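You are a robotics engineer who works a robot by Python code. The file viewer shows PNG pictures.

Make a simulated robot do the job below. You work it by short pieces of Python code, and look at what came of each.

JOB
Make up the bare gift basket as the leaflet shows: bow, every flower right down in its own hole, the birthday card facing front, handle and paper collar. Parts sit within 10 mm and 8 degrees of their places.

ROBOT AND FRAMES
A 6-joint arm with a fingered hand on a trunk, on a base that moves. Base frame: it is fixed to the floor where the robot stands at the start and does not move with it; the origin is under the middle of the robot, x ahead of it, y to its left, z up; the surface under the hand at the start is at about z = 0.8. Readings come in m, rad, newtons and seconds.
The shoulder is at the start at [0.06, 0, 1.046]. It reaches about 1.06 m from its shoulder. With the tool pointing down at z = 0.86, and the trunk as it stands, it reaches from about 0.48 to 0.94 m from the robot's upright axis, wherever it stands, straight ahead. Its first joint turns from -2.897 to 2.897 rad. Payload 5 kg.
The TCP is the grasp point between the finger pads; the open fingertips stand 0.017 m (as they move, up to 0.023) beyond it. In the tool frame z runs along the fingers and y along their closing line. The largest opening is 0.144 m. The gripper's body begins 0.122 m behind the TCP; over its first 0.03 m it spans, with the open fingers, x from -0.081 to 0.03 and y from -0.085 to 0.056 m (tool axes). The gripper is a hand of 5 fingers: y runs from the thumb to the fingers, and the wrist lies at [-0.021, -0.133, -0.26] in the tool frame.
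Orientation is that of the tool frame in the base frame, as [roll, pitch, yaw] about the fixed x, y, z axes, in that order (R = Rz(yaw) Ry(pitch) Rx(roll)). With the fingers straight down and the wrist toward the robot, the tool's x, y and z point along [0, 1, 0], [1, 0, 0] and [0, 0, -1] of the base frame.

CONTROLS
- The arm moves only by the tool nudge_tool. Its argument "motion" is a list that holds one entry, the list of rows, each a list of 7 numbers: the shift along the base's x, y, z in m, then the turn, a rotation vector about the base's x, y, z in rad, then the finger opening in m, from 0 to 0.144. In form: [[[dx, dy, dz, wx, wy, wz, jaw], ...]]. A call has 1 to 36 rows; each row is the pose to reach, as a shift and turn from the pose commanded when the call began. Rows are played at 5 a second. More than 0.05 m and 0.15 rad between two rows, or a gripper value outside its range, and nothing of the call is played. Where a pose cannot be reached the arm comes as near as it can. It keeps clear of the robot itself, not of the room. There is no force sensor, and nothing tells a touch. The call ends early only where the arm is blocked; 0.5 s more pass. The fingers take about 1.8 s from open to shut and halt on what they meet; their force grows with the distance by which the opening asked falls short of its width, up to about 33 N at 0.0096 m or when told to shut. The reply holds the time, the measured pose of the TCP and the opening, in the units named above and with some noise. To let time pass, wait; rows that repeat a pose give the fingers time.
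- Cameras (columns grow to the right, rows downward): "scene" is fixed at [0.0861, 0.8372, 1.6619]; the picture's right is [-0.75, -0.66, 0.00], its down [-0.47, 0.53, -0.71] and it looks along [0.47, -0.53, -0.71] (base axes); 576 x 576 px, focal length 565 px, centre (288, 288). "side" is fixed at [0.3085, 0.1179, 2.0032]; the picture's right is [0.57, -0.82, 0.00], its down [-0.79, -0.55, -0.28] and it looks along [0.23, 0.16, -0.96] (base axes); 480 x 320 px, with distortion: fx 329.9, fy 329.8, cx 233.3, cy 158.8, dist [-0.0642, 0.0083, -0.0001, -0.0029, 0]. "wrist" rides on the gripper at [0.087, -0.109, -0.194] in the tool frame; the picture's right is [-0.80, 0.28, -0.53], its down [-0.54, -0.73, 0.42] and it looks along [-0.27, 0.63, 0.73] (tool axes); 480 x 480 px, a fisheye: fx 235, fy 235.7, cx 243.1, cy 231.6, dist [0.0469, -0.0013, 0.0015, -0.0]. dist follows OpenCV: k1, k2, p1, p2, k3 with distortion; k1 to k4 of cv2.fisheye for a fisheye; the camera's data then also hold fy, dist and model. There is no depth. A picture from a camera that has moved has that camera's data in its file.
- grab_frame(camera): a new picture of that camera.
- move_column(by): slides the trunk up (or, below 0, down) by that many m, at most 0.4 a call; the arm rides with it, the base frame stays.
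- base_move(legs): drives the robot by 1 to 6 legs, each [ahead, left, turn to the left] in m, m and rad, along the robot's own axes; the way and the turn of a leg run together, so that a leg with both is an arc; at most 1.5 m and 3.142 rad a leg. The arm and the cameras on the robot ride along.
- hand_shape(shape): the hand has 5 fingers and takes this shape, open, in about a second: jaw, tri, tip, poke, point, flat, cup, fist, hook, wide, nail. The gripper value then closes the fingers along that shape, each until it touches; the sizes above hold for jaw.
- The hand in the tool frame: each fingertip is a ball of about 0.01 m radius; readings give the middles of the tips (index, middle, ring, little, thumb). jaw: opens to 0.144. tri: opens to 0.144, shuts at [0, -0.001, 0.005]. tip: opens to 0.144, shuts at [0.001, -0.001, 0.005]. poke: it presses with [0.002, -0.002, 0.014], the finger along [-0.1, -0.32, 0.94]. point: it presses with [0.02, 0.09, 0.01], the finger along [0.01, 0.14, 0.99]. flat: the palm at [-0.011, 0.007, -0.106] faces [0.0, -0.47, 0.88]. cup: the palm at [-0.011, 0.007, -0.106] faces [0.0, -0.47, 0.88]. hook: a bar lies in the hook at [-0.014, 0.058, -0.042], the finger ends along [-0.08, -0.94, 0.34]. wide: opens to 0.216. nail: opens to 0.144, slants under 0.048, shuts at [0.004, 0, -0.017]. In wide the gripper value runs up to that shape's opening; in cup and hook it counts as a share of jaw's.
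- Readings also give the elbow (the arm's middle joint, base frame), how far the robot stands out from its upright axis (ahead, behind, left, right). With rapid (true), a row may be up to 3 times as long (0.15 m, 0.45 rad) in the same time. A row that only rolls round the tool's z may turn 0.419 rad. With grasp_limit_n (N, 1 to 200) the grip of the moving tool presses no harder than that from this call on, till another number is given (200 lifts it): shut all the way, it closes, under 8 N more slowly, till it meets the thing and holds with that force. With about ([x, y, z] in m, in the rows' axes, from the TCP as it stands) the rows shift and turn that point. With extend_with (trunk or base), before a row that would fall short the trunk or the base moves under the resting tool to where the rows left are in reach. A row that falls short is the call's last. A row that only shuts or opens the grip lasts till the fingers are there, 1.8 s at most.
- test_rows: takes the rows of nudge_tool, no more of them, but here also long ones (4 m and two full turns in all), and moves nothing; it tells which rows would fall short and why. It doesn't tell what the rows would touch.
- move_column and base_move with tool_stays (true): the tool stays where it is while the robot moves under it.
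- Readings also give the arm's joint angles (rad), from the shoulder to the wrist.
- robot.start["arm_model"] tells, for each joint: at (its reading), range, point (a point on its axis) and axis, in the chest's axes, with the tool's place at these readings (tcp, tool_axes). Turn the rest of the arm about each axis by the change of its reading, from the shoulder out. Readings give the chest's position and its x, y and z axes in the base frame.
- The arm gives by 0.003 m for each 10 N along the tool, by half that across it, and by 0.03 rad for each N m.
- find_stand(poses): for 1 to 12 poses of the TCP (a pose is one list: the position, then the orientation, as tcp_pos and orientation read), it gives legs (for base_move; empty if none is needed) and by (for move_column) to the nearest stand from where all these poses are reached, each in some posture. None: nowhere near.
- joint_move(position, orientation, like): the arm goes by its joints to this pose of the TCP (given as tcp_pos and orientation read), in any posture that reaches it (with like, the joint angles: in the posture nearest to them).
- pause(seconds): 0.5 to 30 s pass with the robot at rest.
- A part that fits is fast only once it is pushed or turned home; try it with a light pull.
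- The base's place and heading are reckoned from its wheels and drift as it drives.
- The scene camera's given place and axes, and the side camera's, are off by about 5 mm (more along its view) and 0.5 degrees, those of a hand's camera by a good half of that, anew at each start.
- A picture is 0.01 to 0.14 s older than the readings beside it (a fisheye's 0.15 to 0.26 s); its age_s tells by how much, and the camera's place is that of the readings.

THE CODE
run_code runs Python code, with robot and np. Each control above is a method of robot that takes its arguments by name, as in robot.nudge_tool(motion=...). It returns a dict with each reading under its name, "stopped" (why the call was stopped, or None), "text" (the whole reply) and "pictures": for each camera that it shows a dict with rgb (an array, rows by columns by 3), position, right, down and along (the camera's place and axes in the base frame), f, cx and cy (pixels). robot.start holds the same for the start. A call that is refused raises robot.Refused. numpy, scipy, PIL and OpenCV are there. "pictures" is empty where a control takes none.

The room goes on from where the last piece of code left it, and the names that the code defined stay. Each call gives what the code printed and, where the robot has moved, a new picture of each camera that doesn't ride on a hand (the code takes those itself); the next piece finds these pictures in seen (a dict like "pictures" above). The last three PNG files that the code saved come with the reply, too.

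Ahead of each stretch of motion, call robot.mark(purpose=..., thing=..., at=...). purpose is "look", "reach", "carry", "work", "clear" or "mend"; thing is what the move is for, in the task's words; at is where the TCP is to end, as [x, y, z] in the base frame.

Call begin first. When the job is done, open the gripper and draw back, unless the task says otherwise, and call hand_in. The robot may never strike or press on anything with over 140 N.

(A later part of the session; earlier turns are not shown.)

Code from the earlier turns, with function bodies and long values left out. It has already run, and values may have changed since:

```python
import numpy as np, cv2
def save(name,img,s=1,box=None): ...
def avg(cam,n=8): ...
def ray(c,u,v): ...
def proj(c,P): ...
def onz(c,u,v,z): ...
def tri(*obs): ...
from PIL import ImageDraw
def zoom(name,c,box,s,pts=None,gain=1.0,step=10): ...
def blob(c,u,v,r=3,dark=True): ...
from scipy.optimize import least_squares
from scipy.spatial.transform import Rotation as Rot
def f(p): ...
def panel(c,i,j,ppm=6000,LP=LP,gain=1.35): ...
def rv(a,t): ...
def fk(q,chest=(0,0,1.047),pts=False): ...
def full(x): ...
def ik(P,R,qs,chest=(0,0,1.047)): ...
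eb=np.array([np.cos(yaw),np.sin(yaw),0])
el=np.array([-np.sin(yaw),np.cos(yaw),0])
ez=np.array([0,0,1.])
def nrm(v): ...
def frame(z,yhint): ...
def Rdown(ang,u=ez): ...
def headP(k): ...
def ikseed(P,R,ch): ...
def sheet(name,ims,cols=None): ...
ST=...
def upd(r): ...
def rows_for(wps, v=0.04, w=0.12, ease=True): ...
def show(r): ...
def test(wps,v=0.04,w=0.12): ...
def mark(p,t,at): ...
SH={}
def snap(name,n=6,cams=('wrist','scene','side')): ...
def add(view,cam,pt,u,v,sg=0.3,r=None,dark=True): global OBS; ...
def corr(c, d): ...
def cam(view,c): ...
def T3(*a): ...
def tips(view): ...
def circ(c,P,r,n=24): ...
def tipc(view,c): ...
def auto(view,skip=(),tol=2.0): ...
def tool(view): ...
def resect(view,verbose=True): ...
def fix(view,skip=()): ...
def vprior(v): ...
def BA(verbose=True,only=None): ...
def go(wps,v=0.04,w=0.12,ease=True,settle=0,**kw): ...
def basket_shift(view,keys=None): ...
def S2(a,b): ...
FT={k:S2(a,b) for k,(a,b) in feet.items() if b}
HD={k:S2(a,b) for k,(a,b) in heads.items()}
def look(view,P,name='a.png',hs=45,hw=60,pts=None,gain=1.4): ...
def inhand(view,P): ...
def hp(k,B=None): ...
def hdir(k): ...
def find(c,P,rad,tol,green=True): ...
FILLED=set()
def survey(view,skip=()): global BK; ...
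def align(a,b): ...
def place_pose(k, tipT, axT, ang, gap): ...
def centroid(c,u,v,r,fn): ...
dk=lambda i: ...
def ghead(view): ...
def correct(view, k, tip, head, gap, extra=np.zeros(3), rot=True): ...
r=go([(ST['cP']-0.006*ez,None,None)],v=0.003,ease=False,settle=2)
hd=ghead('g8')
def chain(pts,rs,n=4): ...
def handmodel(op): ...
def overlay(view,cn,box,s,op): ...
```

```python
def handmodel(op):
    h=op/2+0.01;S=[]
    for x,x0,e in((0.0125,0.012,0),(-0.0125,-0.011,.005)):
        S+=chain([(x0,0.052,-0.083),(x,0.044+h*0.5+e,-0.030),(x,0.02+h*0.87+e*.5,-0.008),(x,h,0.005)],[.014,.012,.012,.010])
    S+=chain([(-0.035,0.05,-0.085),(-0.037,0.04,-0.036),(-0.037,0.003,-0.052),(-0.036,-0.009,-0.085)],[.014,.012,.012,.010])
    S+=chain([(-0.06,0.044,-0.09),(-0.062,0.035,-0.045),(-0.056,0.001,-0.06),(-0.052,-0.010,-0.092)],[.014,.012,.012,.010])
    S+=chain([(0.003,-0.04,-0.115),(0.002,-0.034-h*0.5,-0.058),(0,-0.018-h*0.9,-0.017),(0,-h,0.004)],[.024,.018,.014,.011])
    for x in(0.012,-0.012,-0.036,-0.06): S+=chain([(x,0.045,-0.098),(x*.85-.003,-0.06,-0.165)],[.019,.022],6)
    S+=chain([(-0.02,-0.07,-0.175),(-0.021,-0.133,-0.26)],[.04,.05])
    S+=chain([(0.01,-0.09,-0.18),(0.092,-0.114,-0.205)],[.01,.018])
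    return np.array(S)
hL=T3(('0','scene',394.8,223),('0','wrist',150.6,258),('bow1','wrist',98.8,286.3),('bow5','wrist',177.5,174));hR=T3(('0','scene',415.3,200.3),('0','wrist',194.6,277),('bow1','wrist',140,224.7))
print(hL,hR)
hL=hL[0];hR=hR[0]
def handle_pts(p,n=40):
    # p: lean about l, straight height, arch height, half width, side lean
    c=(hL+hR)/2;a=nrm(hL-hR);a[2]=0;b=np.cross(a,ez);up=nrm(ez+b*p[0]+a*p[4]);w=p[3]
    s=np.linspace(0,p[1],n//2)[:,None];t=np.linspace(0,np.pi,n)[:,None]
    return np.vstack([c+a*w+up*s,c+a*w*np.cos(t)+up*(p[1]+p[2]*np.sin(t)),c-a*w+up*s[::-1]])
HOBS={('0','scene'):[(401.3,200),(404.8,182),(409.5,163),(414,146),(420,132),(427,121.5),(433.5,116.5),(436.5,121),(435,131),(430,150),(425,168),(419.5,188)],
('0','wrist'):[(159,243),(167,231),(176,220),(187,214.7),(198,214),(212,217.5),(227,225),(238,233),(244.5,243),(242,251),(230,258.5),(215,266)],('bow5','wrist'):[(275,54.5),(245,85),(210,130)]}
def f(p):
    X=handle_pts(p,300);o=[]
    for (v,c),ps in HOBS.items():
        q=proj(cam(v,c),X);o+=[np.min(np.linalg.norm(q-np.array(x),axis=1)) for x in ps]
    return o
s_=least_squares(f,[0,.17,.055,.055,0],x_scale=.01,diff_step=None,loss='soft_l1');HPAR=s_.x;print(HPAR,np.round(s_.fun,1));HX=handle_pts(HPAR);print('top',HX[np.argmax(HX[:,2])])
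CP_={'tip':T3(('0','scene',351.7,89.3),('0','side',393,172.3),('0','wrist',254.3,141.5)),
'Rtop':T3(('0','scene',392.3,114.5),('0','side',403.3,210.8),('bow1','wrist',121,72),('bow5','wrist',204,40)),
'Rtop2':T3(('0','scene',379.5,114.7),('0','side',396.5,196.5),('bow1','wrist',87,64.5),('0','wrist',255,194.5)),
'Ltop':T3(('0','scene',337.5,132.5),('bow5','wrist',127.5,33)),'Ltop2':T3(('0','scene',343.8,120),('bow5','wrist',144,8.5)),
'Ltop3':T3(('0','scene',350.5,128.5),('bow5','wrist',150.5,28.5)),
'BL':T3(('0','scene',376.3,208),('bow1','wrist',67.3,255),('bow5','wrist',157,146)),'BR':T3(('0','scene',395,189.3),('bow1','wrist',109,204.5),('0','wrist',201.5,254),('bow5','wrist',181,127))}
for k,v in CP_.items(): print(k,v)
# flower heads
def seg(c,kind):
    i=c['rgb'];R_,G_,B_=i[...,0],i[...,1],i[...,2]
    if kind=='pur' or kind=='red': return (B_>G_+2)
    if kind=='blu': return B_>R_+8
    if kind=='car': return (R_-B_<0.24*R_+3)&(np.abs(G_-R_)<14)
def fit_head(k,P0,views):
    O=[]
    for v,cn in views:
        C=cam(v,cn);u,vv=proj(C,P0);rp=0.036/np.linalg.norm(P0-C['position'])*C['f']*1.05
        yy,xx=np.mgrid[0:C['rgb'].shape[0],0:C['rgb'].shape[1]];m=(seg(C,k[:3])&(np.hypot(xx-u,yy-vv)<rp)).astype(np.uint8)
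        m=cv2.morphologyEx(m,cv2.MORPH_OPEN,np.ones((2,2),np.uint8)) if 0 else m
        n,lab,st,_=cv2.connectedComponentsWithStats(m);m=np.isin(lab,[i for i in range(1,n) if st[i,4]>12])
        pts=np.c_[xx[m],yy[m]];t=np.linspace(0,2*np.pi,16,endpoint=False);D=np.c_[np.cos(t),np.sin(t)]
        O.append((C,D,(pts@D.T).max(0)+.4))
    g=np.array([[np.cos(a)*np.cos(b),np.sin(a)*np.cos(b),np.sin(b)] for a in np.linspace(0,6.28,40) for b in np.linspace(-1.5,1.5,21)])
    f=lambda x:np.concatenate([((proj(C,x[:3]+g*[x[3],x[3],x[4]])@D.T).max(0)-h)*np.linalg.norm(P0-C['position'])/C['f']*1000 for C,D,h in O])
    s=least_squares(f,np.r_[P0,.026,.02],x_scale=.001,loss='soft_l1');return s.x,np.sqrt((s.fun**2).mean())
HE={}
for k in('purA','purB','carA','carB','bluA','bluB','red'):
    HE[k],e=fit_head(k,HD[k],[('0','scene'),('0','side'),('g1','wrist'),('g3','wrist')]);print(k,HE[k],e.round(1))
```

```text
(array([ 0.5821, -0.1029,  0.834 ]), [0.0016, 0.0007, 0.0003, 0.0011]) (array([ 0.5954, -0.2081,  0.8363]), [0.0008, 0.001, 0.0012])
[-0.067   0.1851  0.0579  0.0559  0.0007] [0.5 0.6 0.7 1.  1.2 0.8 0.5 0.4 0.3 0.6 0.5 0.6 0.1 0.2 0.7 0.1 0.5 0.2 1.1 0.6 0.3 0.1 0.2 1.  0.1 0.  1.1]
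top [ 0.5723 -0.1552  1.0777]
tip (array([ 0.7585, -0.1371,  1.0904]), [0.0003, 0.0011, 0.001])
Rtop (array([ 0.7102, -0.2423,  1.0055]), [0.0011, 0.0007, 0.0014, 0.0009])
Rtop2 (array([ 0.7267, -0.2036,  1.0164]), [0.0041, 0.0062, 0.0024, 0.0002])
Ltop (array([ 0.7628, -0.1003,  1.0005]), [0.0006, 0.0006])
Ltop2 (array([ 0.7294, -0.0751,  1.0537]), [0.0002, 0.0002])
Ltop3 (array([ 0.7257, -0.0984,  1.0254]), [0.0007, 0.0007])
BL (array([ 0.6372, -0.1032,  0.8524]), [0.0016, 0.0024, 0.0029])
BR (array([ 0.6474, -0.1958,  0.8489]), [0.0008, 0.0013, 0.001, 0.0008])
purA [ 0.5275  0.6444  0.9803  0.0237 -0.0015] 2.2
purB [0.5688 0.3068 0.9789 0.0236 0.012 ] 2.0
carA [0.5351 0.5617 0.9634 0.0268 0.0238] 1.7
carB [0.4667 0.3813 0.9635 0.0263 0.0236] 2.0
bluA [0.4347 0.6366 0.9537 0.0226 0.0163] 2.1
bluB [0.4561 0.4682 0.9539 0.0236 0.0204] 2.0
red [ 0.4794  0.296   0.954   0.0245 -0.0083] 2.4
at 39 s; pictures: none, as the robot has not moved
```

```python
def sph(P,r): P=np.atleast_2d(P);return np.c_[P,np.full(len(P),r)]
def line(a,b,r,n=20): return sph(np.linspace(a,b,n),r)
def disc(c,u,rad,r):
    a=nrm(np.cross(u,[1,.1,.05]));b=np.cross(u,a)
    return sph(np.array([c+q*(a*np.cos(t)+b*np.sin(t)) for q in(0,rad/2,rad) for t in np.linspace(0,6.28,20)]),r)
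LEN={'gerb':.164,'pur':.142,'car':.127,'blu':.118,'red':.117}
def flower(k,head,foot):
    u=nrm(head-foot)
    if k=='gerb': H=disc(head,u,.033,.006)
    elif k[:3]=='car': H=sph(head,.027)
    else: H=np.vstack([disc(head,u,.008,.018)])
    return np.vstack([H,line(foot,head,.003)])
def cardm(foot,u,side):
    c=foot+u*0.213
    return np.vstack([line(foot,c,.003)]+[line(c+u*h-side*.04,c+u*h+side*.04,.003,12) for h in np.linspace(-.022,.022,7)])
OB={}
OB['handle']=sph(HX,.0045)
cb=(CP_['BL'][0]+CP_['BR'][0])/2
OB['collar']=np.vstack([line(b_,t_,.008) for b_,t_ in[(CP_['BL'][0],CP_['Ltop2'][0]),(CP_['BL'][0],np.array([0.745,-0.06,1.03])),(CP_['BL'][0]+[.015,-.01,0],CP_['Ltop3'][0]),(cb+[.02,.015,0],CP_['Ltop'][0]),(cb+[.02,0,0],CP_['tip'][0]),(cb+[.015,-.02,0],CP_['Rtop2'][0]),(CP_['BR'][0],CP_['Rtop'][0])]])
for k in HE: OB['r'+k]=flower(k,HE[k][:3],FT[k])
FT['card']=np.r_[0.5612,0.3940,0.832]
OB['rcard']=cardm(FT['card'],nrm((HD['cardTL']+HD['cardTR'])/2-FT['card']),el)
OB['rim']=disc(hp('gerb')+[0,0,.012],ez,.081,.007)
OB['bow']=np.vstack([line(hp('gerb')-eb*.106+el*.035+ez*h,hp('gerb')-eb*.106-el*.035+ez*h,.012) for h in(.015,.03)])
def seated(k): return hp(k)+hdir(k)*LEN.get(k,LEN.get(k[:3]))
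OB['gerb']=flower('gerb',seated('gerb'),hp('gerb'))
def clear(P,R,op,obs,extra=None):
    H=handmodel(op)
    if extra is not None: H=np.vstack([H,extra])
    X=P+H[:,:3]@R.T;best=(1,'')
    for k,o in obs.items():
        d=(np.linalg.norm(X[:,None]-o[None,:,:3],axis=2)-H[:,3:4]-o[None,:,3]).min()
        if d<best[0]: best=(d,k)
    d=((X-[0.433,-0.325,0])@el-H[:,3]).min()
    if d<best[0]: best=(d,'wall')
    return best
def scan(P,u,obs,op=0.072,angs=range(-170,100,15),ch=np.array([0,0,1.047])):
    o=[]
    for a in angs:
        R=Rdown(a,u);c=min(clear(P+u*d,R,op,obs) for d in(0,.02,.04,.06))
        e=max(ikseed(P+u*d,R,ch)[1] for d in(0,.055))
        o.append('%d:%d%s%s'%(a,c[0]*1000,'' if c[0]>.015 else '('+c[1]+')','' if e<1e-3 else ' X%d'%(e*1000)))
    print('   ',' | '.join(o))
ob=dict(OB)
for src,k in[('purB','purR'),('purA','purL'),('carA','carR'),('carB','carL'),('bluA','bluR'),('bluB','bluL'),('red','red')]:
    ob.pop('r'+src);print(src);scan(HE[src][:3]+[0,0,.005],ez,ob,angs=range(-110,100,15))
    print(k);scan(seated(k)+hdir(k)*.005,hdir(k),ob)
    ob[k]=flower(k,seated(k),hp(k))
```

```text
purB
    -110:4(rcard) | -95:-8(rcard) | -80:-20(rcard) | -65:-10(rcard) | -50:0(rcard) | -35:9(rcard) | -20:19 | -5:15 | 10:16 | 25:22 | 40:16 | 55:6(rcard) | 70:-2(rcard) | 85:-15(rcard)
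purR
    -170:32 | -155:23 | -140:9(gerb) | -125:-4(gerb) | -110:-13(gerb) | -95:-15(gerb) | -80:-10(gerb) | -65:0(handle) | -50:10(handle) | -35:-2(handle) | -20:-1(handle) | -5:8(handle) | 10:15 | 25:12(gerb) | 40:-2(gerb) | 55:-13(gerb) | 70:-13(gerb) | 85:-14(gerb)
purA
    -110:-1(rcarA) X138 | -95:0(rcarA) X122 | -80:-3(rcarA) X101 | -65:1(rcarA) X78 | -50:11(rcarA) X53 | -35:22 X28 | -20:22 X5 | -5:18 | 10:20 | 25:26 | 40:27 | 55:16 | 70:6(rcarA) | 85:2(rcarA)
purL
    -170:37 X26 | -155:25 X29 | -140:11(gerb) X24 | -125:-3(gerb) X10 | -110:-14(gerb) | -95:-13(gerb) | -80:-14(gerb) | -65:-12(gerb) | -50:-9(gerb) | -35:4(gerb) | -20:13(gerb) | -5:20 | 10:27 | 25:33 | 40:22 | 55:7(gerb) | 70:-5(gerb) | 85:-13(gerb)
carA
    -110:29 X90 | -95:40 X71 | -80:43 X49 | -65:40 X26 | -50:34 X1 | -35:35 | -20:42 | -5:53 | 10:45 | 25:35 | 40:31 | 55:33 | 70:41 | 85:52
carR
    -170:-11(gerb) | -155:-16(gerb) | -140:-11(gerb) | -125:0(gerb) | -110:14(gerb) | -95:20 | -80:7(purR) | -65:-6(purR) | -50:-14(purR) X14 | -35:-12(purR) X31 | -20:-15(purR) X39 | -5:-10(gerb) X37 | 10:-11(gerb) X26 | 25:-13(gerb) X8 | 40:-11(gerb) | 55:-11(gerb) | 70:0(gerb) | 85:3(gerb) X3
carB
    -110:0(rred) | -95:-1(rred) | -80:-3(rred) | -65:0(rred) | -50:9(rred) | -35:7(rcard) | -20:2(rcard) | -5:-1(rcard) | 10:-3(rcard) | 25:-4(rcard) | 40:-10(rcard) | 55:-12(rcard) | 70:-9(rcard) | 85:-1(rcard)
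carL
    -170:0(purL) | -155:-8(purL) | -140:-8(purL) | -125:-7(carR) | -110:-14(carR) | -95:-11(carR) | -80:-15(carR) | -65:-10(carR) | -50:-11(gerb) | -35:-13(gerb) X1 | -20:-11(gerb) X18 | -5:-14(gerb) X28 | 10:-11(purL) X29 | 25:-14(purL) X20 | 40:-16(purL) X3 | 55:-12(purL) | 70:-7(carR) | 85:-11(carR)
bluA
    -110:71 X99 | -95:69 X84 | -80:65 X63 | -65:69 X41 | -50:79 X17 | -35:73 | -20:74 | -5:82 | 10:94 | 25:101 | 40:101 | 55:87 | 70:78 | 85:73
bluR
    -170:-6(purR) | -155:-7(purR) | -140:0(purR) | -125:-1(carR) | -110:-10(carR) | -95:-13(carR) | -80:-8(carR) | -65:0(carR) X4 | -50:11(carR) X19 | -35:15 X26 | -20:2(purR) X23 | -5:-8(purR) X11 | 10:-12(purR) | 25:-13(purR) | 40:-11(purR) | 55:-14(wall) | 70:-27(wall) | 85:-33(wall)
bluB
    -110:62 X21 | -95:53 | -80:42 | -65:29 | -50:17 | -35:15 | -20:9(rcard) | -5:18 | 10:7(rcard) | 25:0(rcard) | 40:11(rcard) | 55:19 | 70:23 | 85:26
bluL
    -170:8(purL) X18 | -155:18 | -140:6(carL) | -125:-4(carL) | -110:-12(carL) | -95:-14(carL) | -80:-13(carL) | -65:-14(carL) | -50:-7(carL) | -35:-12(purL) | -20:-10(purL) | -5:-12(purL) | 10:-3(purL) | 25:9(purL) X1 | 40:17 | 55:6(carL) | 70:-4(carL) | 85:-11(carL)
red
    -110:28 | -95:24 | -80:29 | -65:35 | -50:33 | -35:34 | -20:37 | -5:25 | 10:12(rcard) | 25:12(rcard) | 40:6(rcard) | 55:16 | 70:2(rcard) | 85:-2(rcard)
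red
    -170:-8(carL) | -155:-16(carL) | -140:-16(carL) | -125:-8(carL) | -110:2(carL) | -95:8(carR) X9 | -80:-3(carR) X33 | -65:-13(carR) X57 | -50:-19(carR) X82 | -35:-15(carR) X106 | -20:-20(carR) X127 | -5:-14(carR) X137 | 10:-17(carL) X130 | 25:-18(carL) X111 | 40:-18(carL) X87 | 55:-17(carL) X62 | 70:-8(carL) X37 | 85:2(carL) X22
at 39 s; pictures: none, as the robot has not moved
```

```python
FILLED.add('gerb')
def pathclear(wps,obs,extra=None,v=0.02):
    rows,out=rows_for(wps,v,0.06,False);cs=[clear(P,R,j if j>0 else 0.05,obs,extra) for P,R,j in out];i=int(np.argmin([c[0] for c in cs]));print('min clearance',round(cs[i][0],4),cs[i][1],'at',i,'/',len(cs),out[i][0])
def without(*ks): return {k:v for k,v in OB.items() if k not in ks}
c0=ST['cP'].copy()
mark('clear','gerbera',c0+[0,0,.06])
r=go([(None,None,0.098)])
pg=HE['purB'][:3]+[0,0,0.005]
wp=[(c0+[0,0,0.06],None,None),(np.array([0.555,0.2,1.10]),Rdown(30),0.085),(pg+[0,0,0.065],Rdown(20),0.078),(pg,None,0.075)]
pathclear(wp,without('gerb','rpurB'))
mark('reach','purple flower',pg)
r=go(wp,v=0.03)
r=go([(None,None,0.0)],grasp_limit_n=10);print(r['fingertips'])
s=snap('p1');survey('p1')
look('p1',pg-[0,0,.04],hs=60,hw=60)
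```

```text
t 40.4 stop None tcp [0.5427 0.0814 1.0331] dP [ 0.148  -0.9591 -0.8036] dR [-3.2195  0.3941  1.9681] open 0.0956 q [0.084, 0.079, 0.0, 1.819, 0.225, 1.335, -1.653] ch 1.0468
min clearance 0.0189 rred at 18 / 19 [0.5688 0.3068 0.9839]
t 43.7 stop None tcp [0.5703 0.3069 0.9843] dP [1.501  0.0668 0.4457] dR [-1.2155  4.5404  2.4764] open 0.0754 q [-0.513, 0.105, 0.0, 1.929, -0.185, 0.541, -0.065] ch 1.0464
t 45.6 stop None tcp [0.5686 0.3066 0.9849] dP [-0.199  -0.2332  1.0457] dR [-2.1043  4.0822  2.4741] open 0.043 q [-0.513, 0.101, 0.0, 1.932, -0.185, 0.539, -0.065] ch 1.0464
[[0.0115, 0.032, 0.0063], [-0.0123, 0.028, 0.0055], [-0.0347, -0.0098, -0.0807], [-0.0511, -0.0114, -0.0897], [-0.0003, -0.0345, 0.004]]
survey p1 {'wrist': 9, 'scene': 7, 'side': 5} VD [-0.5 -0.5  0.2  1.7  0.   0.6] basket mm [-0. -1.] deg -0.9 rms px 0.09
at 46 s; pictures: scene, side, a.png
```

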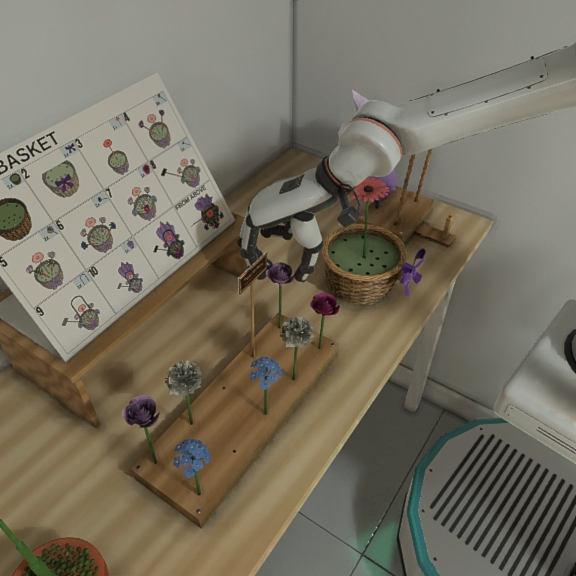

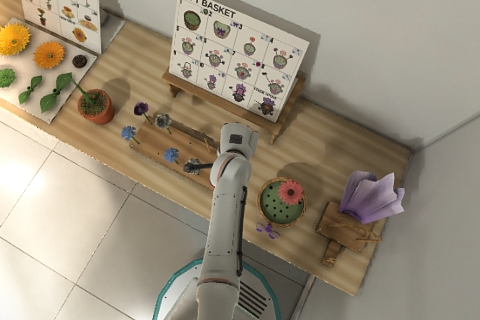

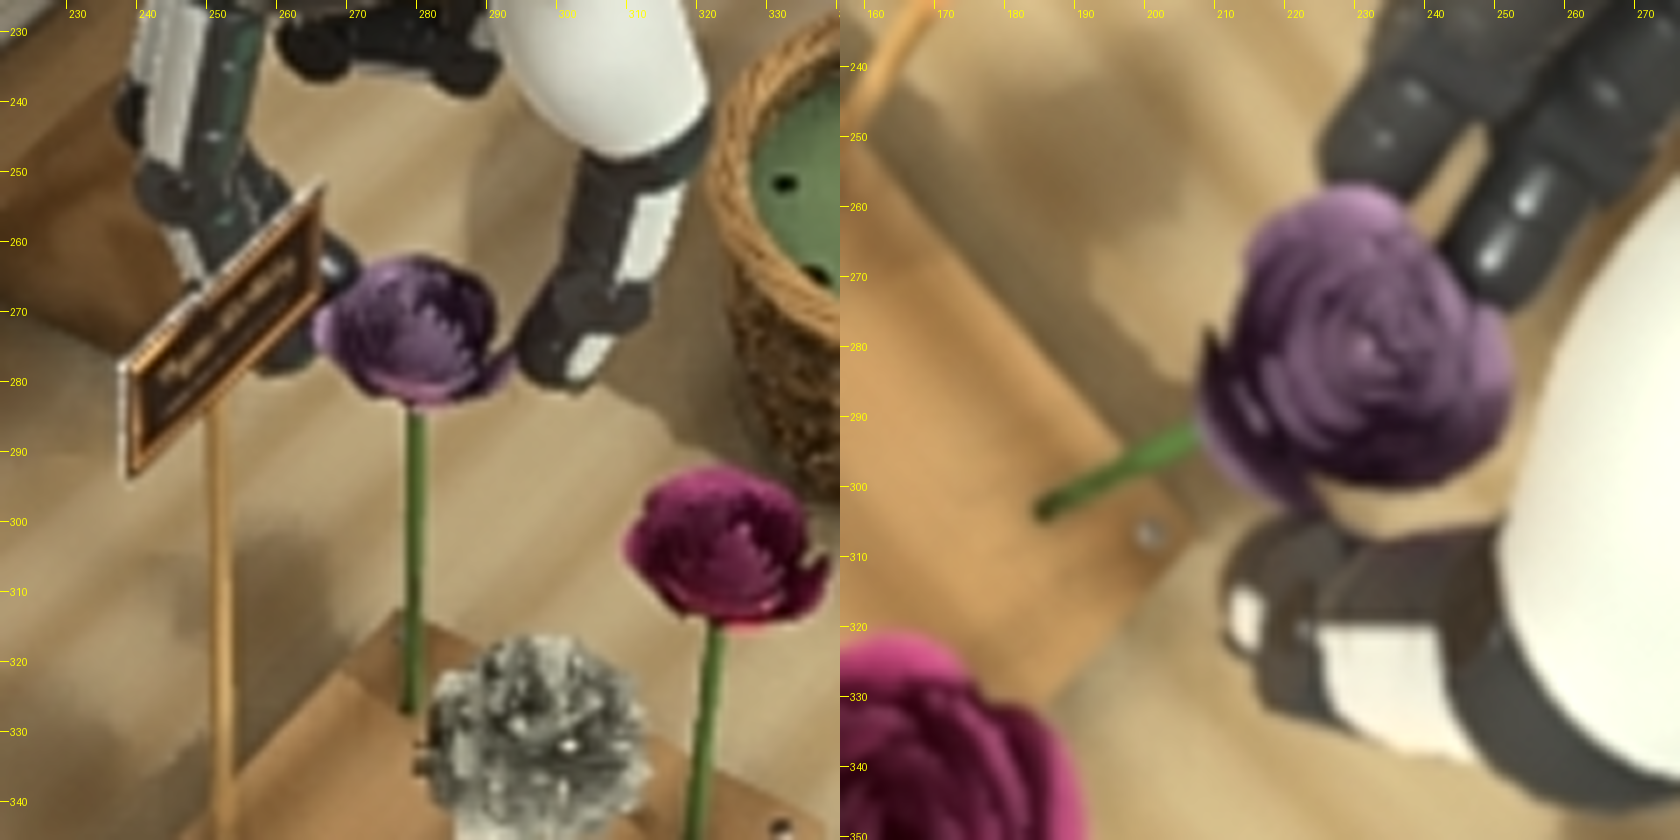

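```python
C=cam('p1','scene');a=centroid(C,371,191,6,dk);C2=cam('p1','side');b=centroid(C2,292,192.5,4,dk);g=tri((C,*a),(C2,*b));d=g[0]-hp('gerb');print('gerb head',g,d@eb,d@el,d[2])
OB['gerb']=flower('gerb',g[0],hp('gerb'));OB.pop('rpurB')
c0=ST['cP'].copy();u=nrm(HE['purB'][:3]-FT['purB'])
mark('carry','purple flower',c0+[0,0,.11])
r=go([(c0+u*0.04,None,None),(c0+u*0.04+[0,-0.01,0.07],None,None)],v=0.02,settle=2);print(r['fingertips'])
s=snap('p2');survey('p2')
look('p2',ST['P']-[0,0,.09],hs=52,hw=46)
```

```text
gerb head (array([0.5538, 0.0784, 1.0386]), [0.0002, 0.0002]) 0.009447116249424169 -0.0026683147408921625 0.1625296917906468
t 47.5 stop None tcp [0.5672 0.2949 1.0946] dP [-0.3903 -1.1302  0.772 ] dR [-1.6461  3.1933  2.4741] open 0.0414 q [-0.494, 0.01, 0.0, 1.765, -0.236, 0.84, -0.194] ch 1.0464
[[0.0125, 0.031, 0.0061], [-0.0123, 0.028, 0.0055], [-0.0358, -0.0072, -0.0927], [-0.0521, -0.0068, -0.0999], [-0.0003, -0.0345, 0.004]]
survey p2 {'wrist': 8, 'scene': 7, 'side': 5} VD [-0.2 -0.2 -0.   0.4 -0.1  0.1] basket mm [-0. -1.] deg -0.9 rms px 0.08
at 48 s; pictures: scene, side, a.png
```

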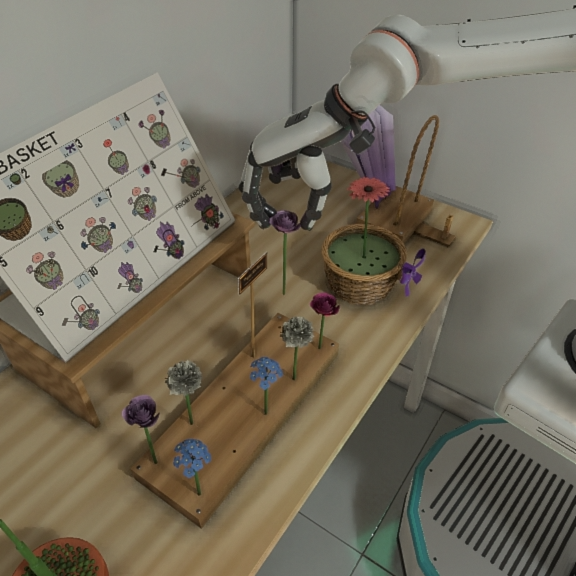

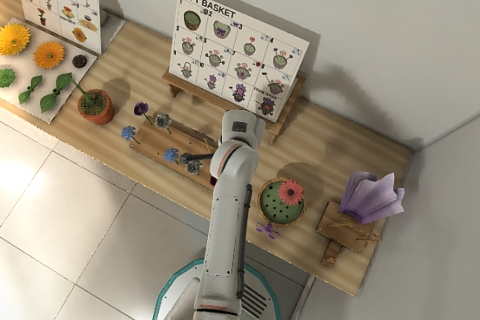

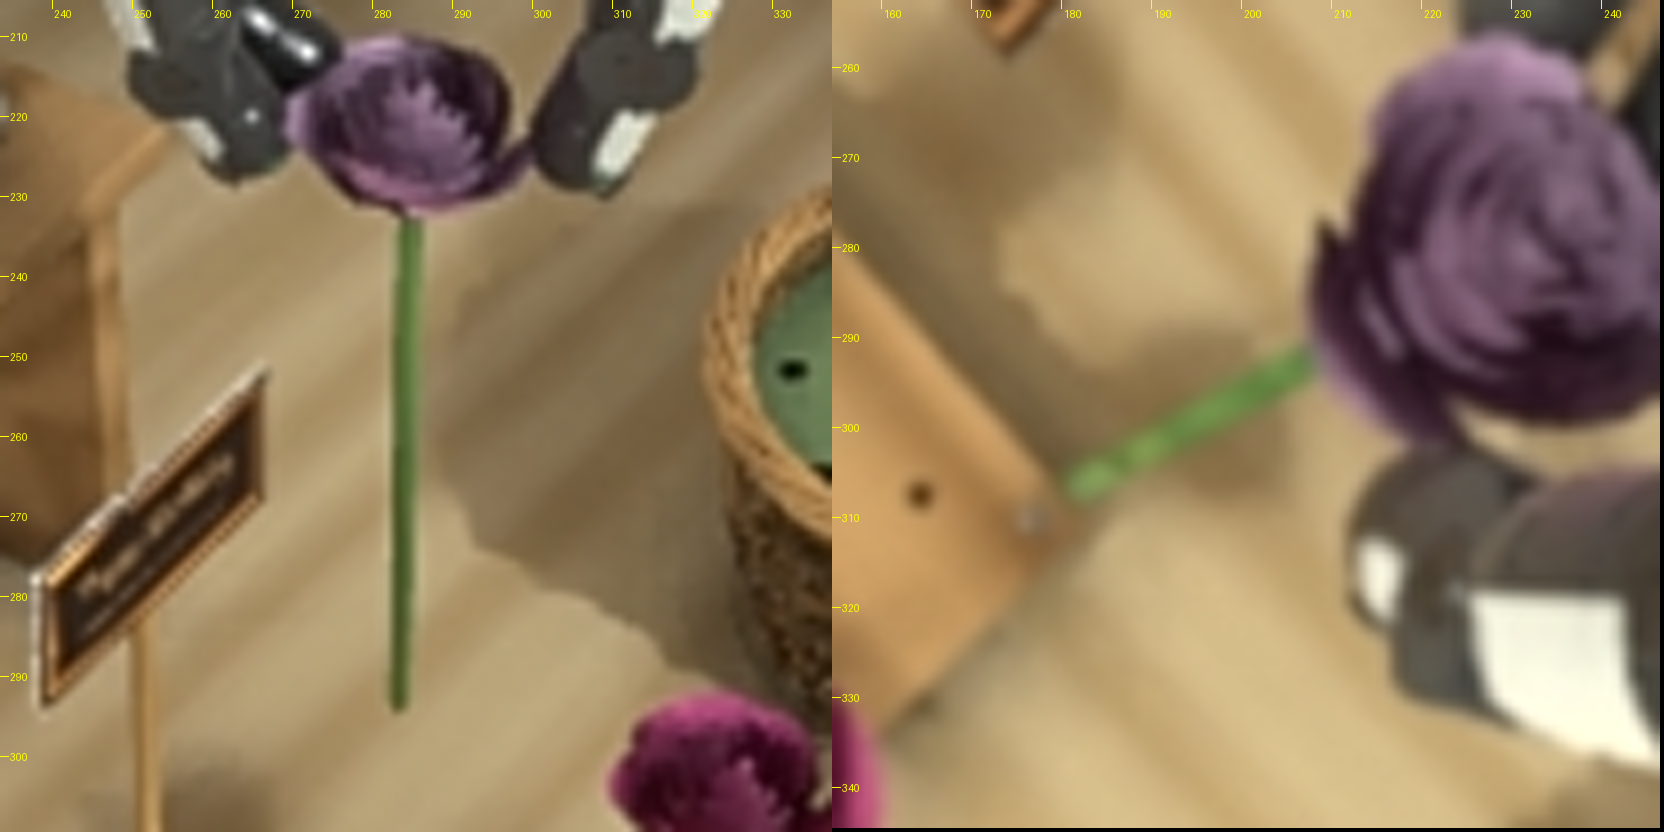

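```python
def stem3(view,sc_t,sc_u,w_t,w_u):
    A=cam(view,'scene');B=cam(view,'wrist')
    tp=tri((A,*sc_t),(B,*w_t))
    n1=np.cross(ray(A,*sc_t)[1],ray(A,*sc_u)[1]);n2=np.cross(ray(B,*w_t)[1],ray(B,*w_u)[1]);u=nrm(np.cross(n1,n2))
    p,R=tool(view)
    if u@(p-tp[0])<0:u=-u
    tT=R.T@(tp[0]-p);aT=R.T@u;L=-(tT@aT)
    print('tip',tp,'inhand',tT,'axis',aT,'nearest to TCP',tT+aT*L,'L',round(L,4),'plane angle',np.degrees(np.arccos(abs(nrm(n1)@nrm(n2)))).round())
    return tT,aT
tipT,axT=stem3('p2',(283.3,293.6),(284.8,234),(181.8,306.7),(206.5,293.3))
def held(tipT,axT,L): return line(tipT,tipT+axT*L,.003,25)
k='purR';P1,R1=place_pose(k,tipT,axT,12,0.012);u=hdir(k);print(P1)
Rm=Rot.from_rotvec(Rot.from_matrix(R1@ST['cR'].T).as_rotvec()*.3).as_matrix()@ST['cR']
wp=[(np.array([0.53,0.22,1.13]),None,None),(np.array([0.485,0.10,1.13]),Rm,None),(np.array([0.49,-0.01,1.10]),R1,None),(P1+u*0.025,None,None),(P1,None,None)]
pathclear(wp,without('rim'),held(tipT,axT,.15));pathclear(wp[:-1],OB,held(tipT,axT,.15));test(wp);
```

```text
tip (array([0.5728, 0.2962, 0.9141]), [0.0002, 0.0002]) inhand [-0.001   0.0047  0.1794] axis [ 0.0478 -0.0377 -0.9981] nearest to TCP [ 0.0075 -0.0021  0.0004] L 0.1793 plane angle 41.0
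[ 0.5475 -0.0251  1.0504]
min clearance 0.0132 handle at 21 / 22 [ 0.5475 -0.0251  1.0504]
min clearance 0.0126 rim at 20 / 21 [ 0.5474 -0.0348  1.0734]
12 every row is in reach
fingertips at the last pose, as now bent (base frame): [[0.572, -0.002, 1.054], [0.577, -0.025, 1.044], [0.557, -0.096, 1.12], [0.563, -0.113, 1.12], [0.515, -0.034, 1.044]]
at 48 s; pictures: scene, side
```

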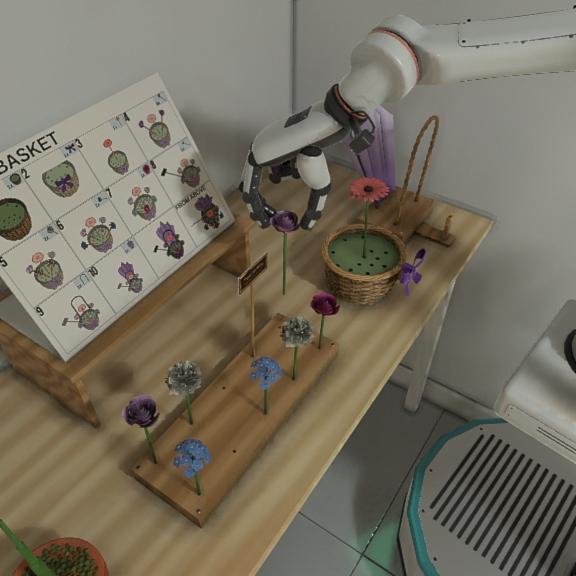

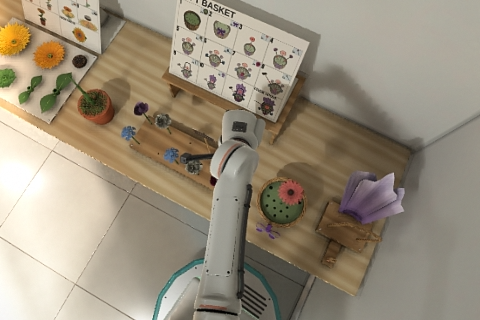

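```python
hd=T3(('p2','scene',284.5,221),('p2','wrist',230.2,279));hT=inhand('p2',hd[0]);print(hd,hT)
axT=nrm(hT-tipT)
def scanp(k,tipT,axT,angs,op_hold,op_rel,obs,gaps=(-.036,-.02,0,.015),ch=np.array([0,0,1.047])):
    for a in angs:
        c1=min(clear(*place_pose(k,tipT,axT,a,g),op_hold,obs) for g in gaps)
        c2=min(clear(*place_pose(k,tipT,axT,a,g),op_rel,obs) for g in(-.036,-.02,0))
        e=max(ikseed(*place_pose(k,tipT,axT,a,g),ch)[1] for g in(-.036,.02))
        print(a,'%.1f %s | %.1f %s | ik %.0f'%(c1[0]*1000,c1[1],c2[0]*1000,c2[1],e*1000))
scanp('purR',tipT,axT,(-5,0,5,10,15,20,25),.045,.065,OB)
```

```text
(array([0.5648, 0.3012, 1.0902]), [0.001, 0.001]) [ 0.0072 -0.0003  0.0033]
-5 -1.4 handle | -1.4 handle | ik 0
0 2.6 handle | 2.6 handle | ik 0
5 4.8 handle | 4.8 handle | ik 0
10 5.7 handle | 5.7 handle | ik 0
15 7.8 handle | 7.8 handle | ik 0
20 10.3 handle | 10.3 handle | ik 0
25 12.3 gerb | 11.5 gerb | ik 0
at 48 s; pictures: none, as the robot has not moved
```

```python
axT=nrm(np.array([0.005,0,0.004])-tipT)
P1,R1=place_pose(k,tipT,axT,23,0.010)
Rm=Rot.from_rotvec(Rot.from_matrix(R1@ST['cR'].T).as_rotvec()*.3).as_matrix()@ST['cR']
wp=[(np.array([0.53,0.22,1.13]),None,None),(np.array([0.485,0.10,1.135]),Rm,None),(np.array([0.49,-0.01,1.11]),R1,None),(P1+u*0.03,None,None),(P1,None,None)]
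pathclear(wp,without('rim'),held(tipT,axT,.15))
mark('carry','purple flower',P1-u*.043)
r=go(wp,v=0.03,settle=2);print(r['fingertips'])
s=snap('p3');survey('p3',skip=[k])
def tipw(view): p,R=tool(view);return p+R@tipT
def rel(P,k):
    d=P-hp(k);u=hdir(k);g=d@u;l=d-g*u;return 'gap %.1f lateral %s mm'%(g*1000,(l*1000).round(1))
print(rel(tipw('p3'),k))
look('p3',hp(k)+u*.01,hs=20,hw=20,pts=[hp(k),tipw('p3')])
```

```text
min clearance 0.0209 handle at 21 / 22 [ 0.5457 -0.0225  1.0494]
t 51.4 stop None tcp [ 0.5461 -0.0228  1.0508] dP [ 0.3793 -0.3179  1.4248] dR [-1.5044  2.0035 -2.4062] open 0.0421 q [0.487, 0.038, 0.0, 1.974, 0.604, 1.363, -1.717] ch 1.0453
[[0.0133, 0.0316, 0.0045], [-0.0123, 0.028, 0.0055], [-0.0348, -0.0064, -0.093], [-0.0519, -0.0066, -0.1011], [0.0009, -0.0339, 0.004]]
survey p3 {'wrist': 9, 'scene': 5, 'side': 5} VD [ 0.5  1.1  0.2 -3.   1.6 -1.7] basket mm [-0. -1.] deg -0.9 rms px 0.09
gap 11.9 lateral [-0.2 -1.  -0.4] mm
at 51 s; pictures: scene, side, a.png
```

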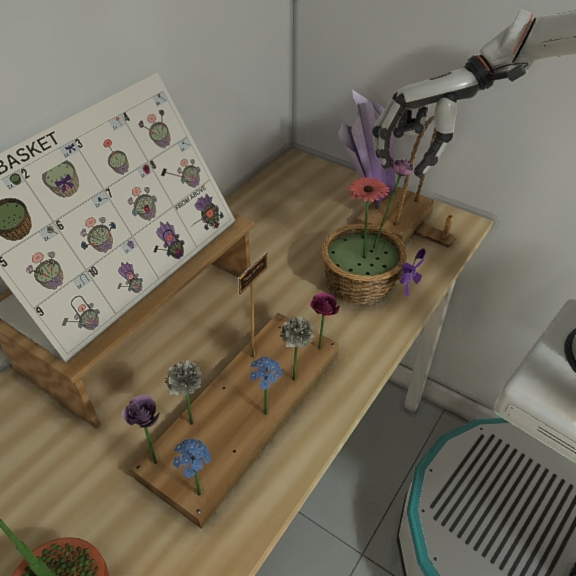

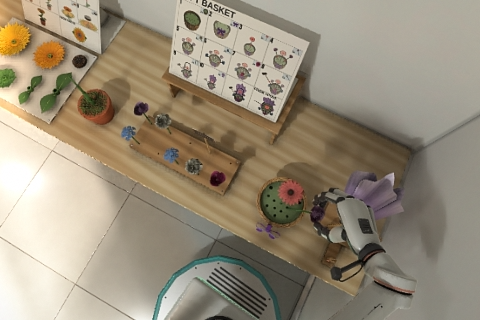

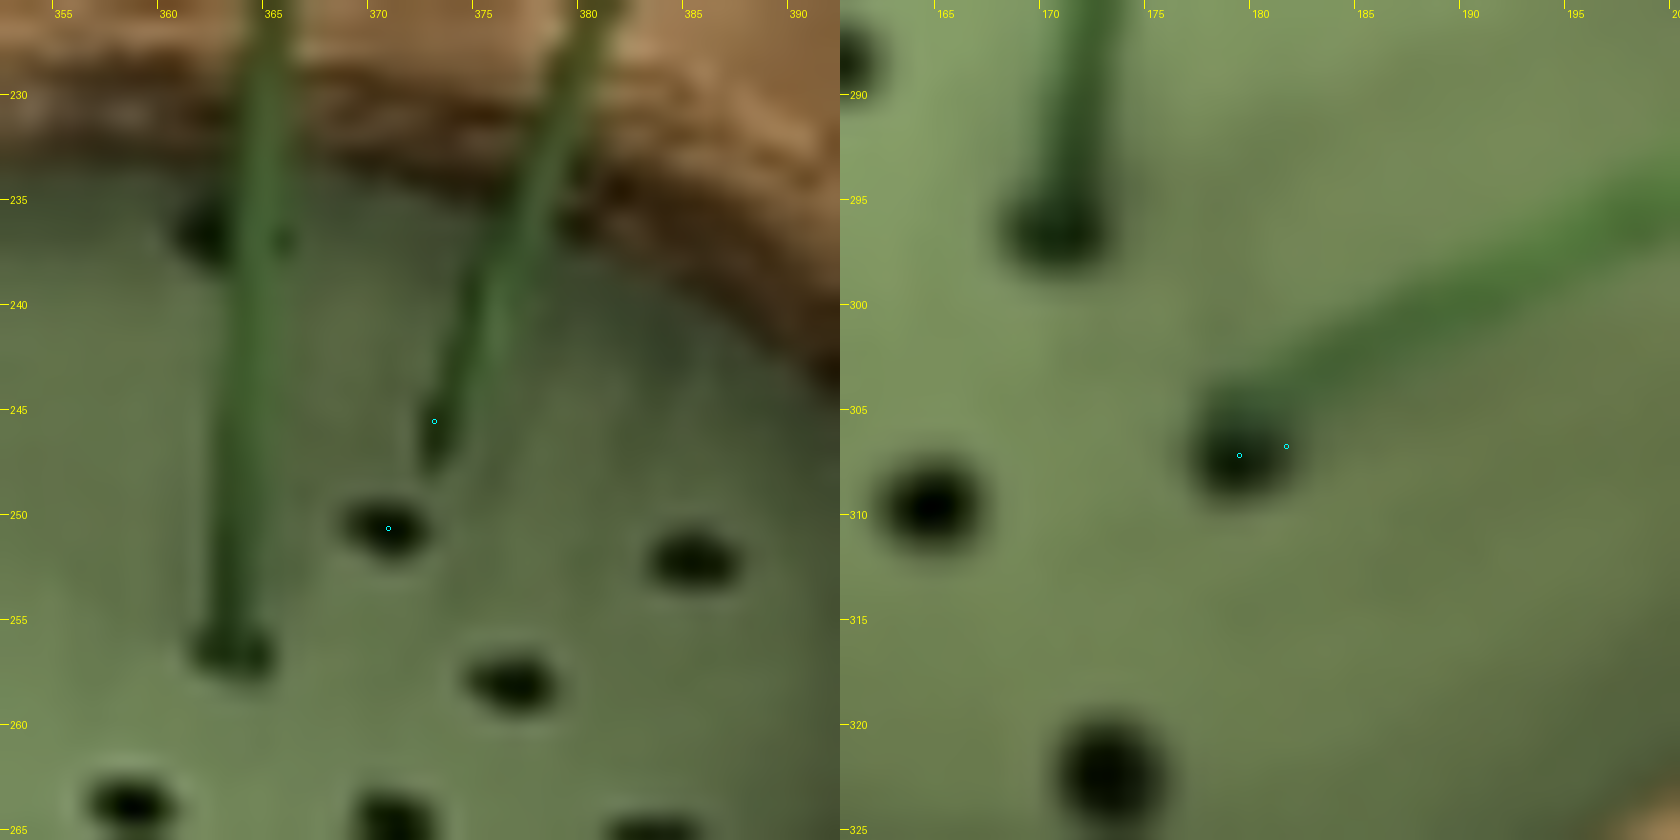

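```python
def stemview(view,P,name='a.png',h=16,pts=None,cams=('scene','wrist')):
    ims=[];ims2=[]
    for c in cams:
        C=cam(view,c);u,v=proj(C,P).round().astype(int);box=(u-h,v-h,u+h,v+h);s=int(320/h)
        ims.append(zoom(None,C,box,s,pts,1.7,5))
        i=C['rgb'];q=(i[...,1]-0.5*(i[...,0]+i[...,2]))/(i[...,1]+25);p=q[box[1]:box[3],box[0]:box[2]];lo_,hi_=np.percentile(p,8),np.percentile(p,99.7)
        D=dict(C);D['rgb']=np.repeat(np.clip((q-lo_)/(hi_-lo_),0,1)[...,None]*230,3,2);ims2.append(zoom(None,D,box,s,pts,1,5))
    sheet(name,ims+ims2,len(cams))
tp=T3(('p3','scene',373.3,247.6),('p3','wrist',179.7,304.7));print(tp,rel(tp[0],k),inhand('p3',tp[0]),tipT)
stemview('p3',hp(k)+u*.012,pts=[hp(k),tp[0]])
```

```text
(array([0.5415, 0.0538, 0.8868]), [0.0016, 0.0016]) gap 10.0 lateral [-2.2  2.9  1.2] mm [0.0035 0.0051 0.1815] [-0.001   0.0047  0.1794]
at 51 s; pictures: a.png
```

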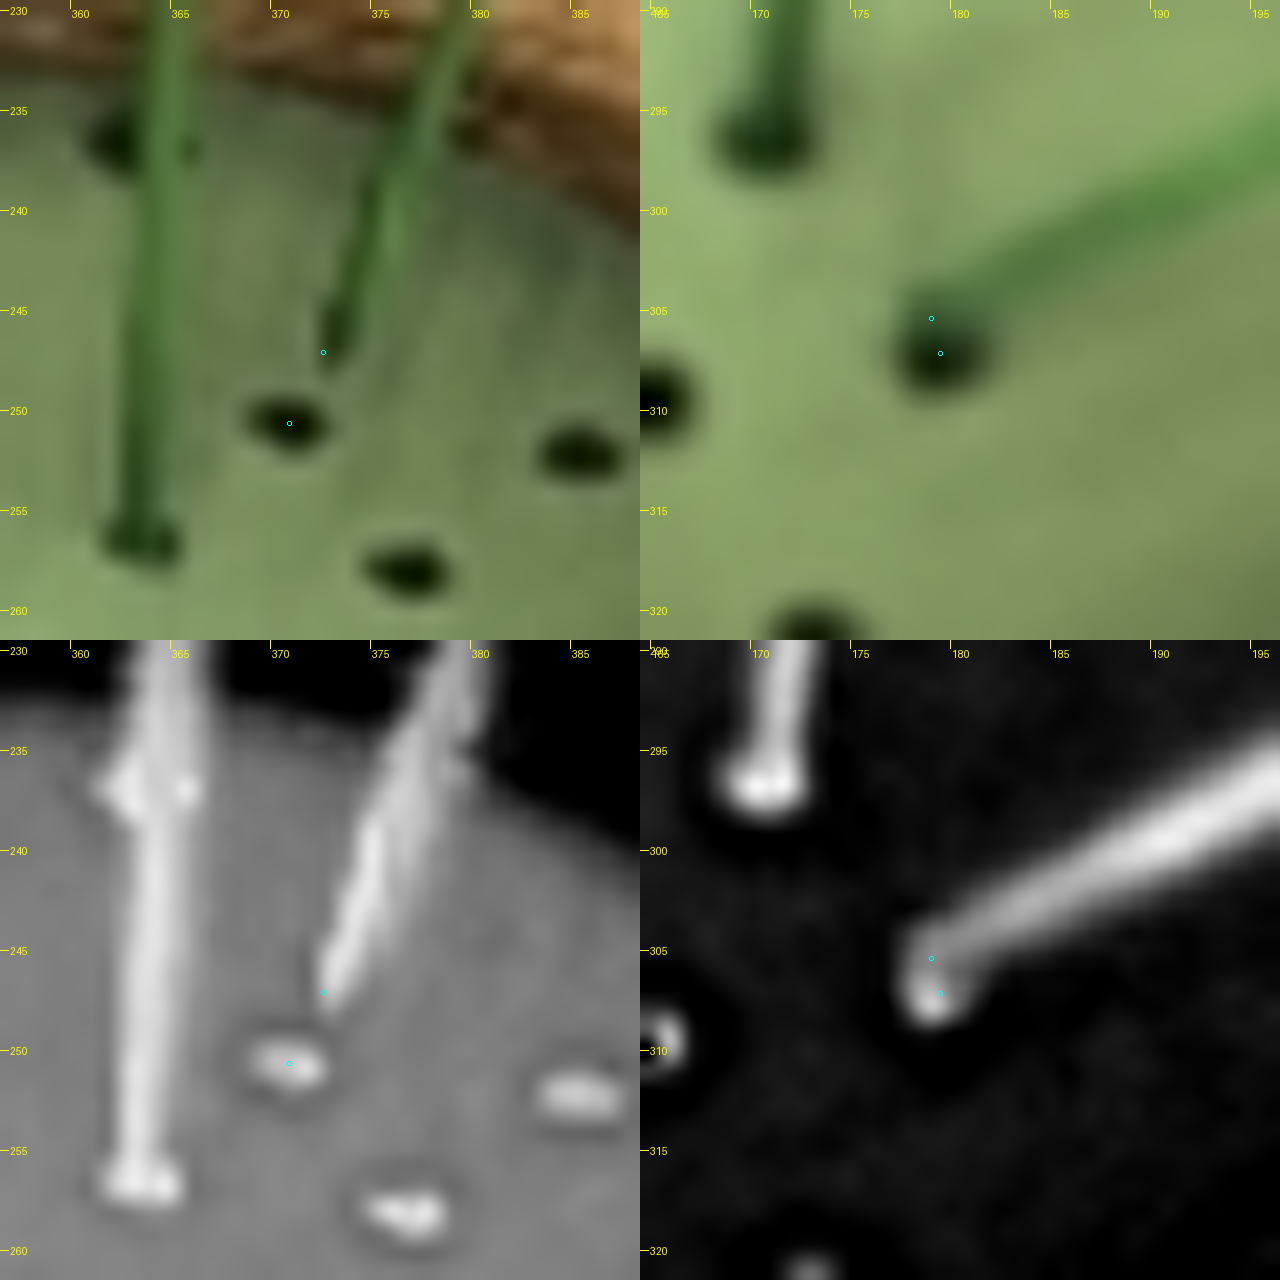

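```python
tp=T3(('p3','scene',373.2,247.2),('p3','wrist',178.7,305.2));print(tp,rel(tp[0],k));tipT=inhand('p3',tp[0]);print(tipT)
hT=np.array([0.005,0,0.004])
def headw(view): p,R=tool(view);return p+R@hT
P2,R2=correct('p3',k,tp[0],headw('p3'),0.003)
r=go([(P2,R2,None)],v=0.005,settle=2)
s=snap('p4');survey('p4',skip=[k]);print(rel(tipw('p4'),k))
stemview('p4',hp(k)+u*.012,pts=[hp(k),tipw('p4'),tipw('p4')*.8+headw('p4')*.2,tipw('p4')*.9+headw('p4')*.1])
```

```text
(array([0.5406, 0.0541, 0.8876]), [0.0004, 0.0004]) gap 10.7 lateral [-3.2  3.4  1.4] mm
[0.0045 0.0045 0.1808]
t 52.3 stop None tcp [ 0.5447 -0.0174  1.0415] dP [-1.142   1.384  -1.3531] dR [ 0.0781  2.7273 -5.7722] open 0.0421 q [0.473, 0.019, 0.0, 2.005, 0.625, 1.309, -1.712] ch 1.0453
survey p4 {'wrist': 7, 'scene': 6, 'side': 5} VD [-0.7  0.6 -0.2 -1.5 -1.7 -0.6] basket mm [ 0. -1.] deg -1.0 rms px 0.08
gap 1.4 lateral [-0.7 -1.  -0.4] mm
at 52 s; pictures: scene, side, a.png
```

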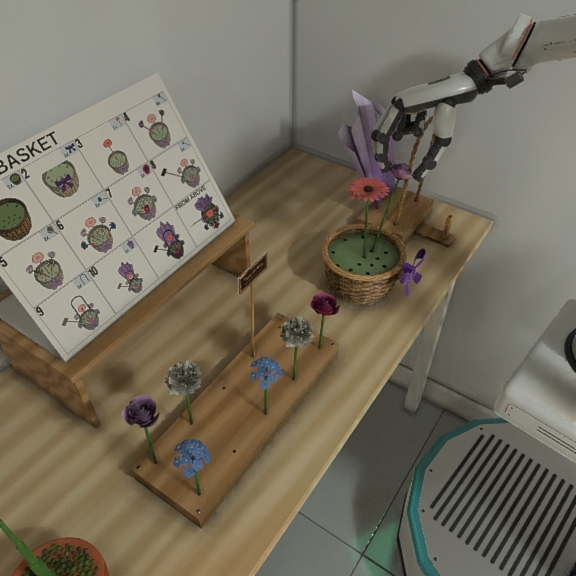

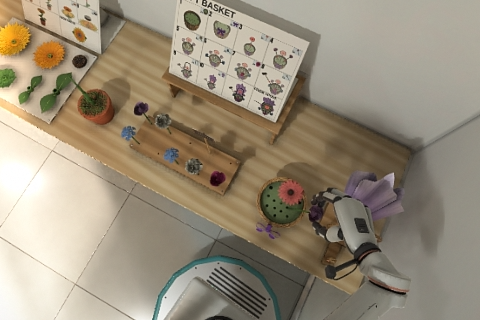

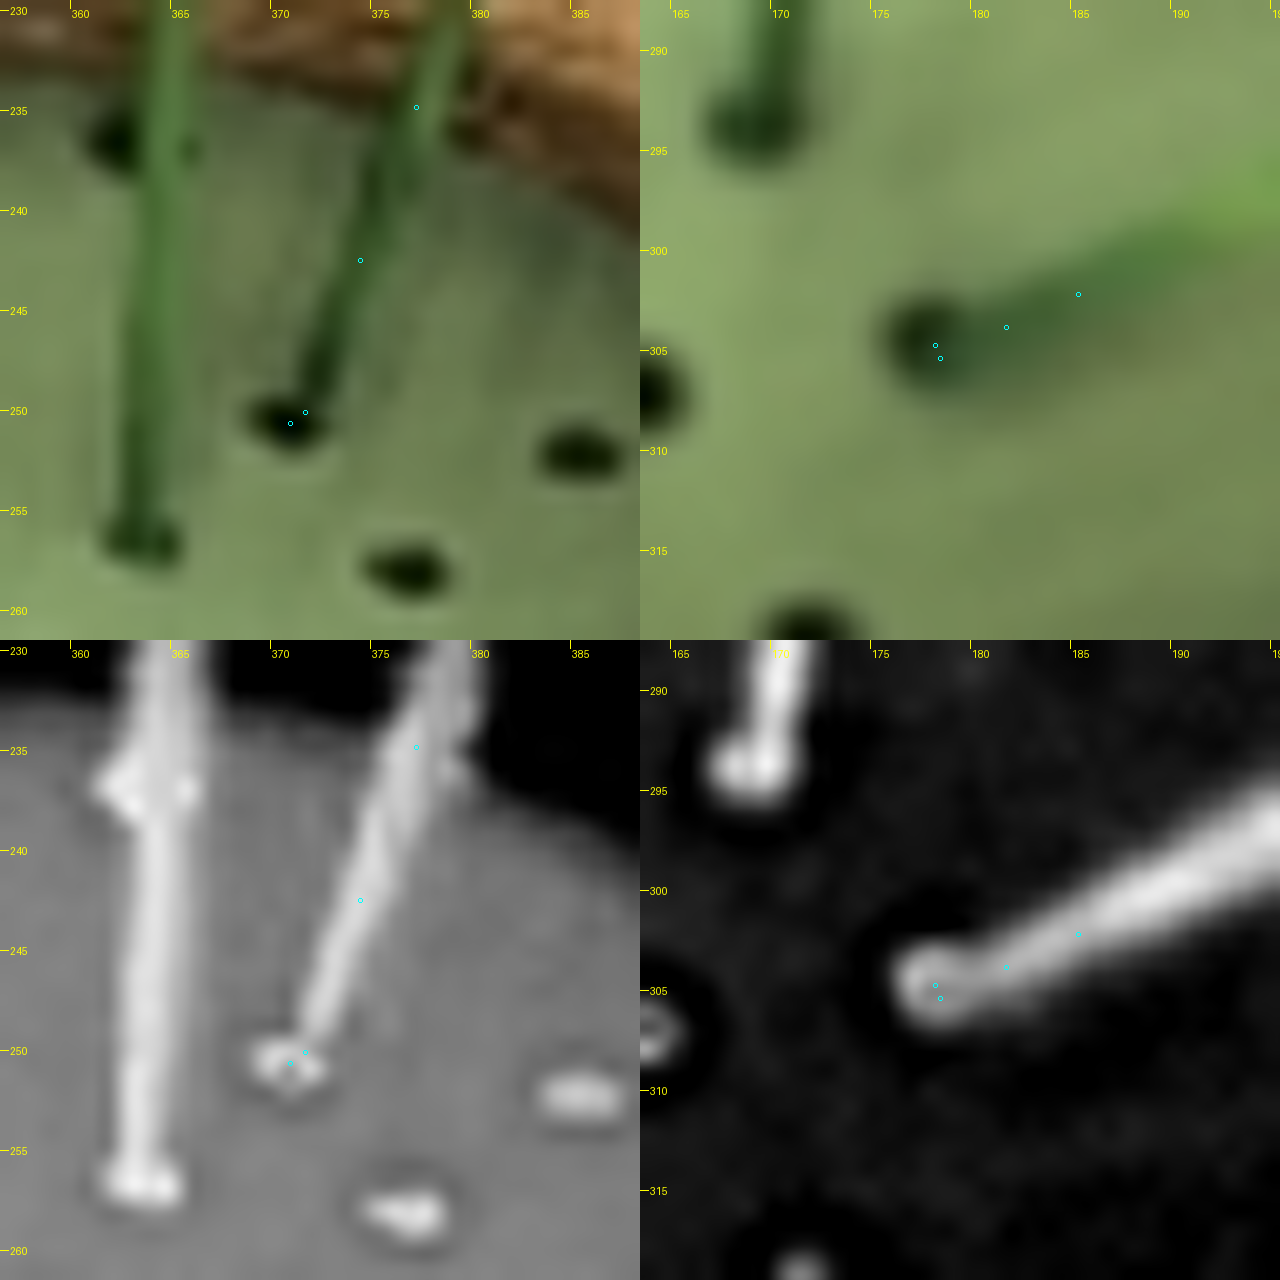

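```python
def slip(v1,v2,c=(231,279),h=15):
    a=SH[v1]['wrist']['rgb'][c[1]-h:c[1]+h,c[0]-h:c[0]+h].astype(np.float32);b=SH[v2]['wrist']['rgb'][c[1]-h-12:c[1]+h+12,c[0]-h-12:c[0]+h+12].astype(np.float32)
    a=cv2.resize(a,None,fx=4,fy=4,interpolation=cv2.INTER_CUBIC);b=cv2.resize(b,None,fx=4,fy=4,interpolation=cv2.INTER_CUBIC)
    m=cv2.matchTemplate(b,a,cv2.TM_CCOEFF_NORMED);_,mx,_,l=cv2.minMaxLoc(m);print('head slip px',np.array(l)/4-12,round(mx,2))
def feed(view,k,depth,v=0.005,lat=1.0):
    u=hdir(k);d=tipw(view)-hp(k);g=d@u;l=(d-g*u)*lat;c0=ST['cP'].copy()
    wps=[(c0-l-u*0.0015,None,None),(c0-l-u*(g+depth),None,None)] if lat else [(c0-u*(g+depth),None,None)]
    return go(wps,v=v,ease=False,settle=2)
mark('work','purple flower',ST['cP']-u*.035)
r=feed('p4',k,0.016);print(r['fingertips'])
s=snap('p5');survey('p5',skip=[k]);print(rel(tipw('p5'),k));slip('p4','p5')
look('p5',hp(k)+u*.07,hs=52,hw=46,pts=[hp(k),tipw('p5'),headw('p5')])
```

```text
t 53.6 stop None tcp [ 0.546  -0.0122  1.0294] dP [-0.661  -1.1255  2.2083] dR [ 0.0781  2.7273 -5.7722] open 0.0421 q [0.456, 0.031, 0.0, 2.032, 0.658, 1.269, -1.726] ch 1.0453
[[0.0133, 0.0316, 0.0045], [-0.0123, 0.028, 0.0055], [-0.0348, -0.0064, -0.093], [-0.0519, -0.0066, -0.1011], [0.0009, -0.0339, 0.004]]
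survey p5 {'wrist': 8, 'scene': 5, 'side': 5} VD [-0.1 -0.1  0.1  0.4  0.1 -0.3] basket mm [-0. -1.] deg -0.9 rms px 0.09
gap -14.1 lateral [0.1 0.8 0.3] mm
head slip px [0. 0.] 0.99
at 54 s; pictures: scene, side, a.png
```

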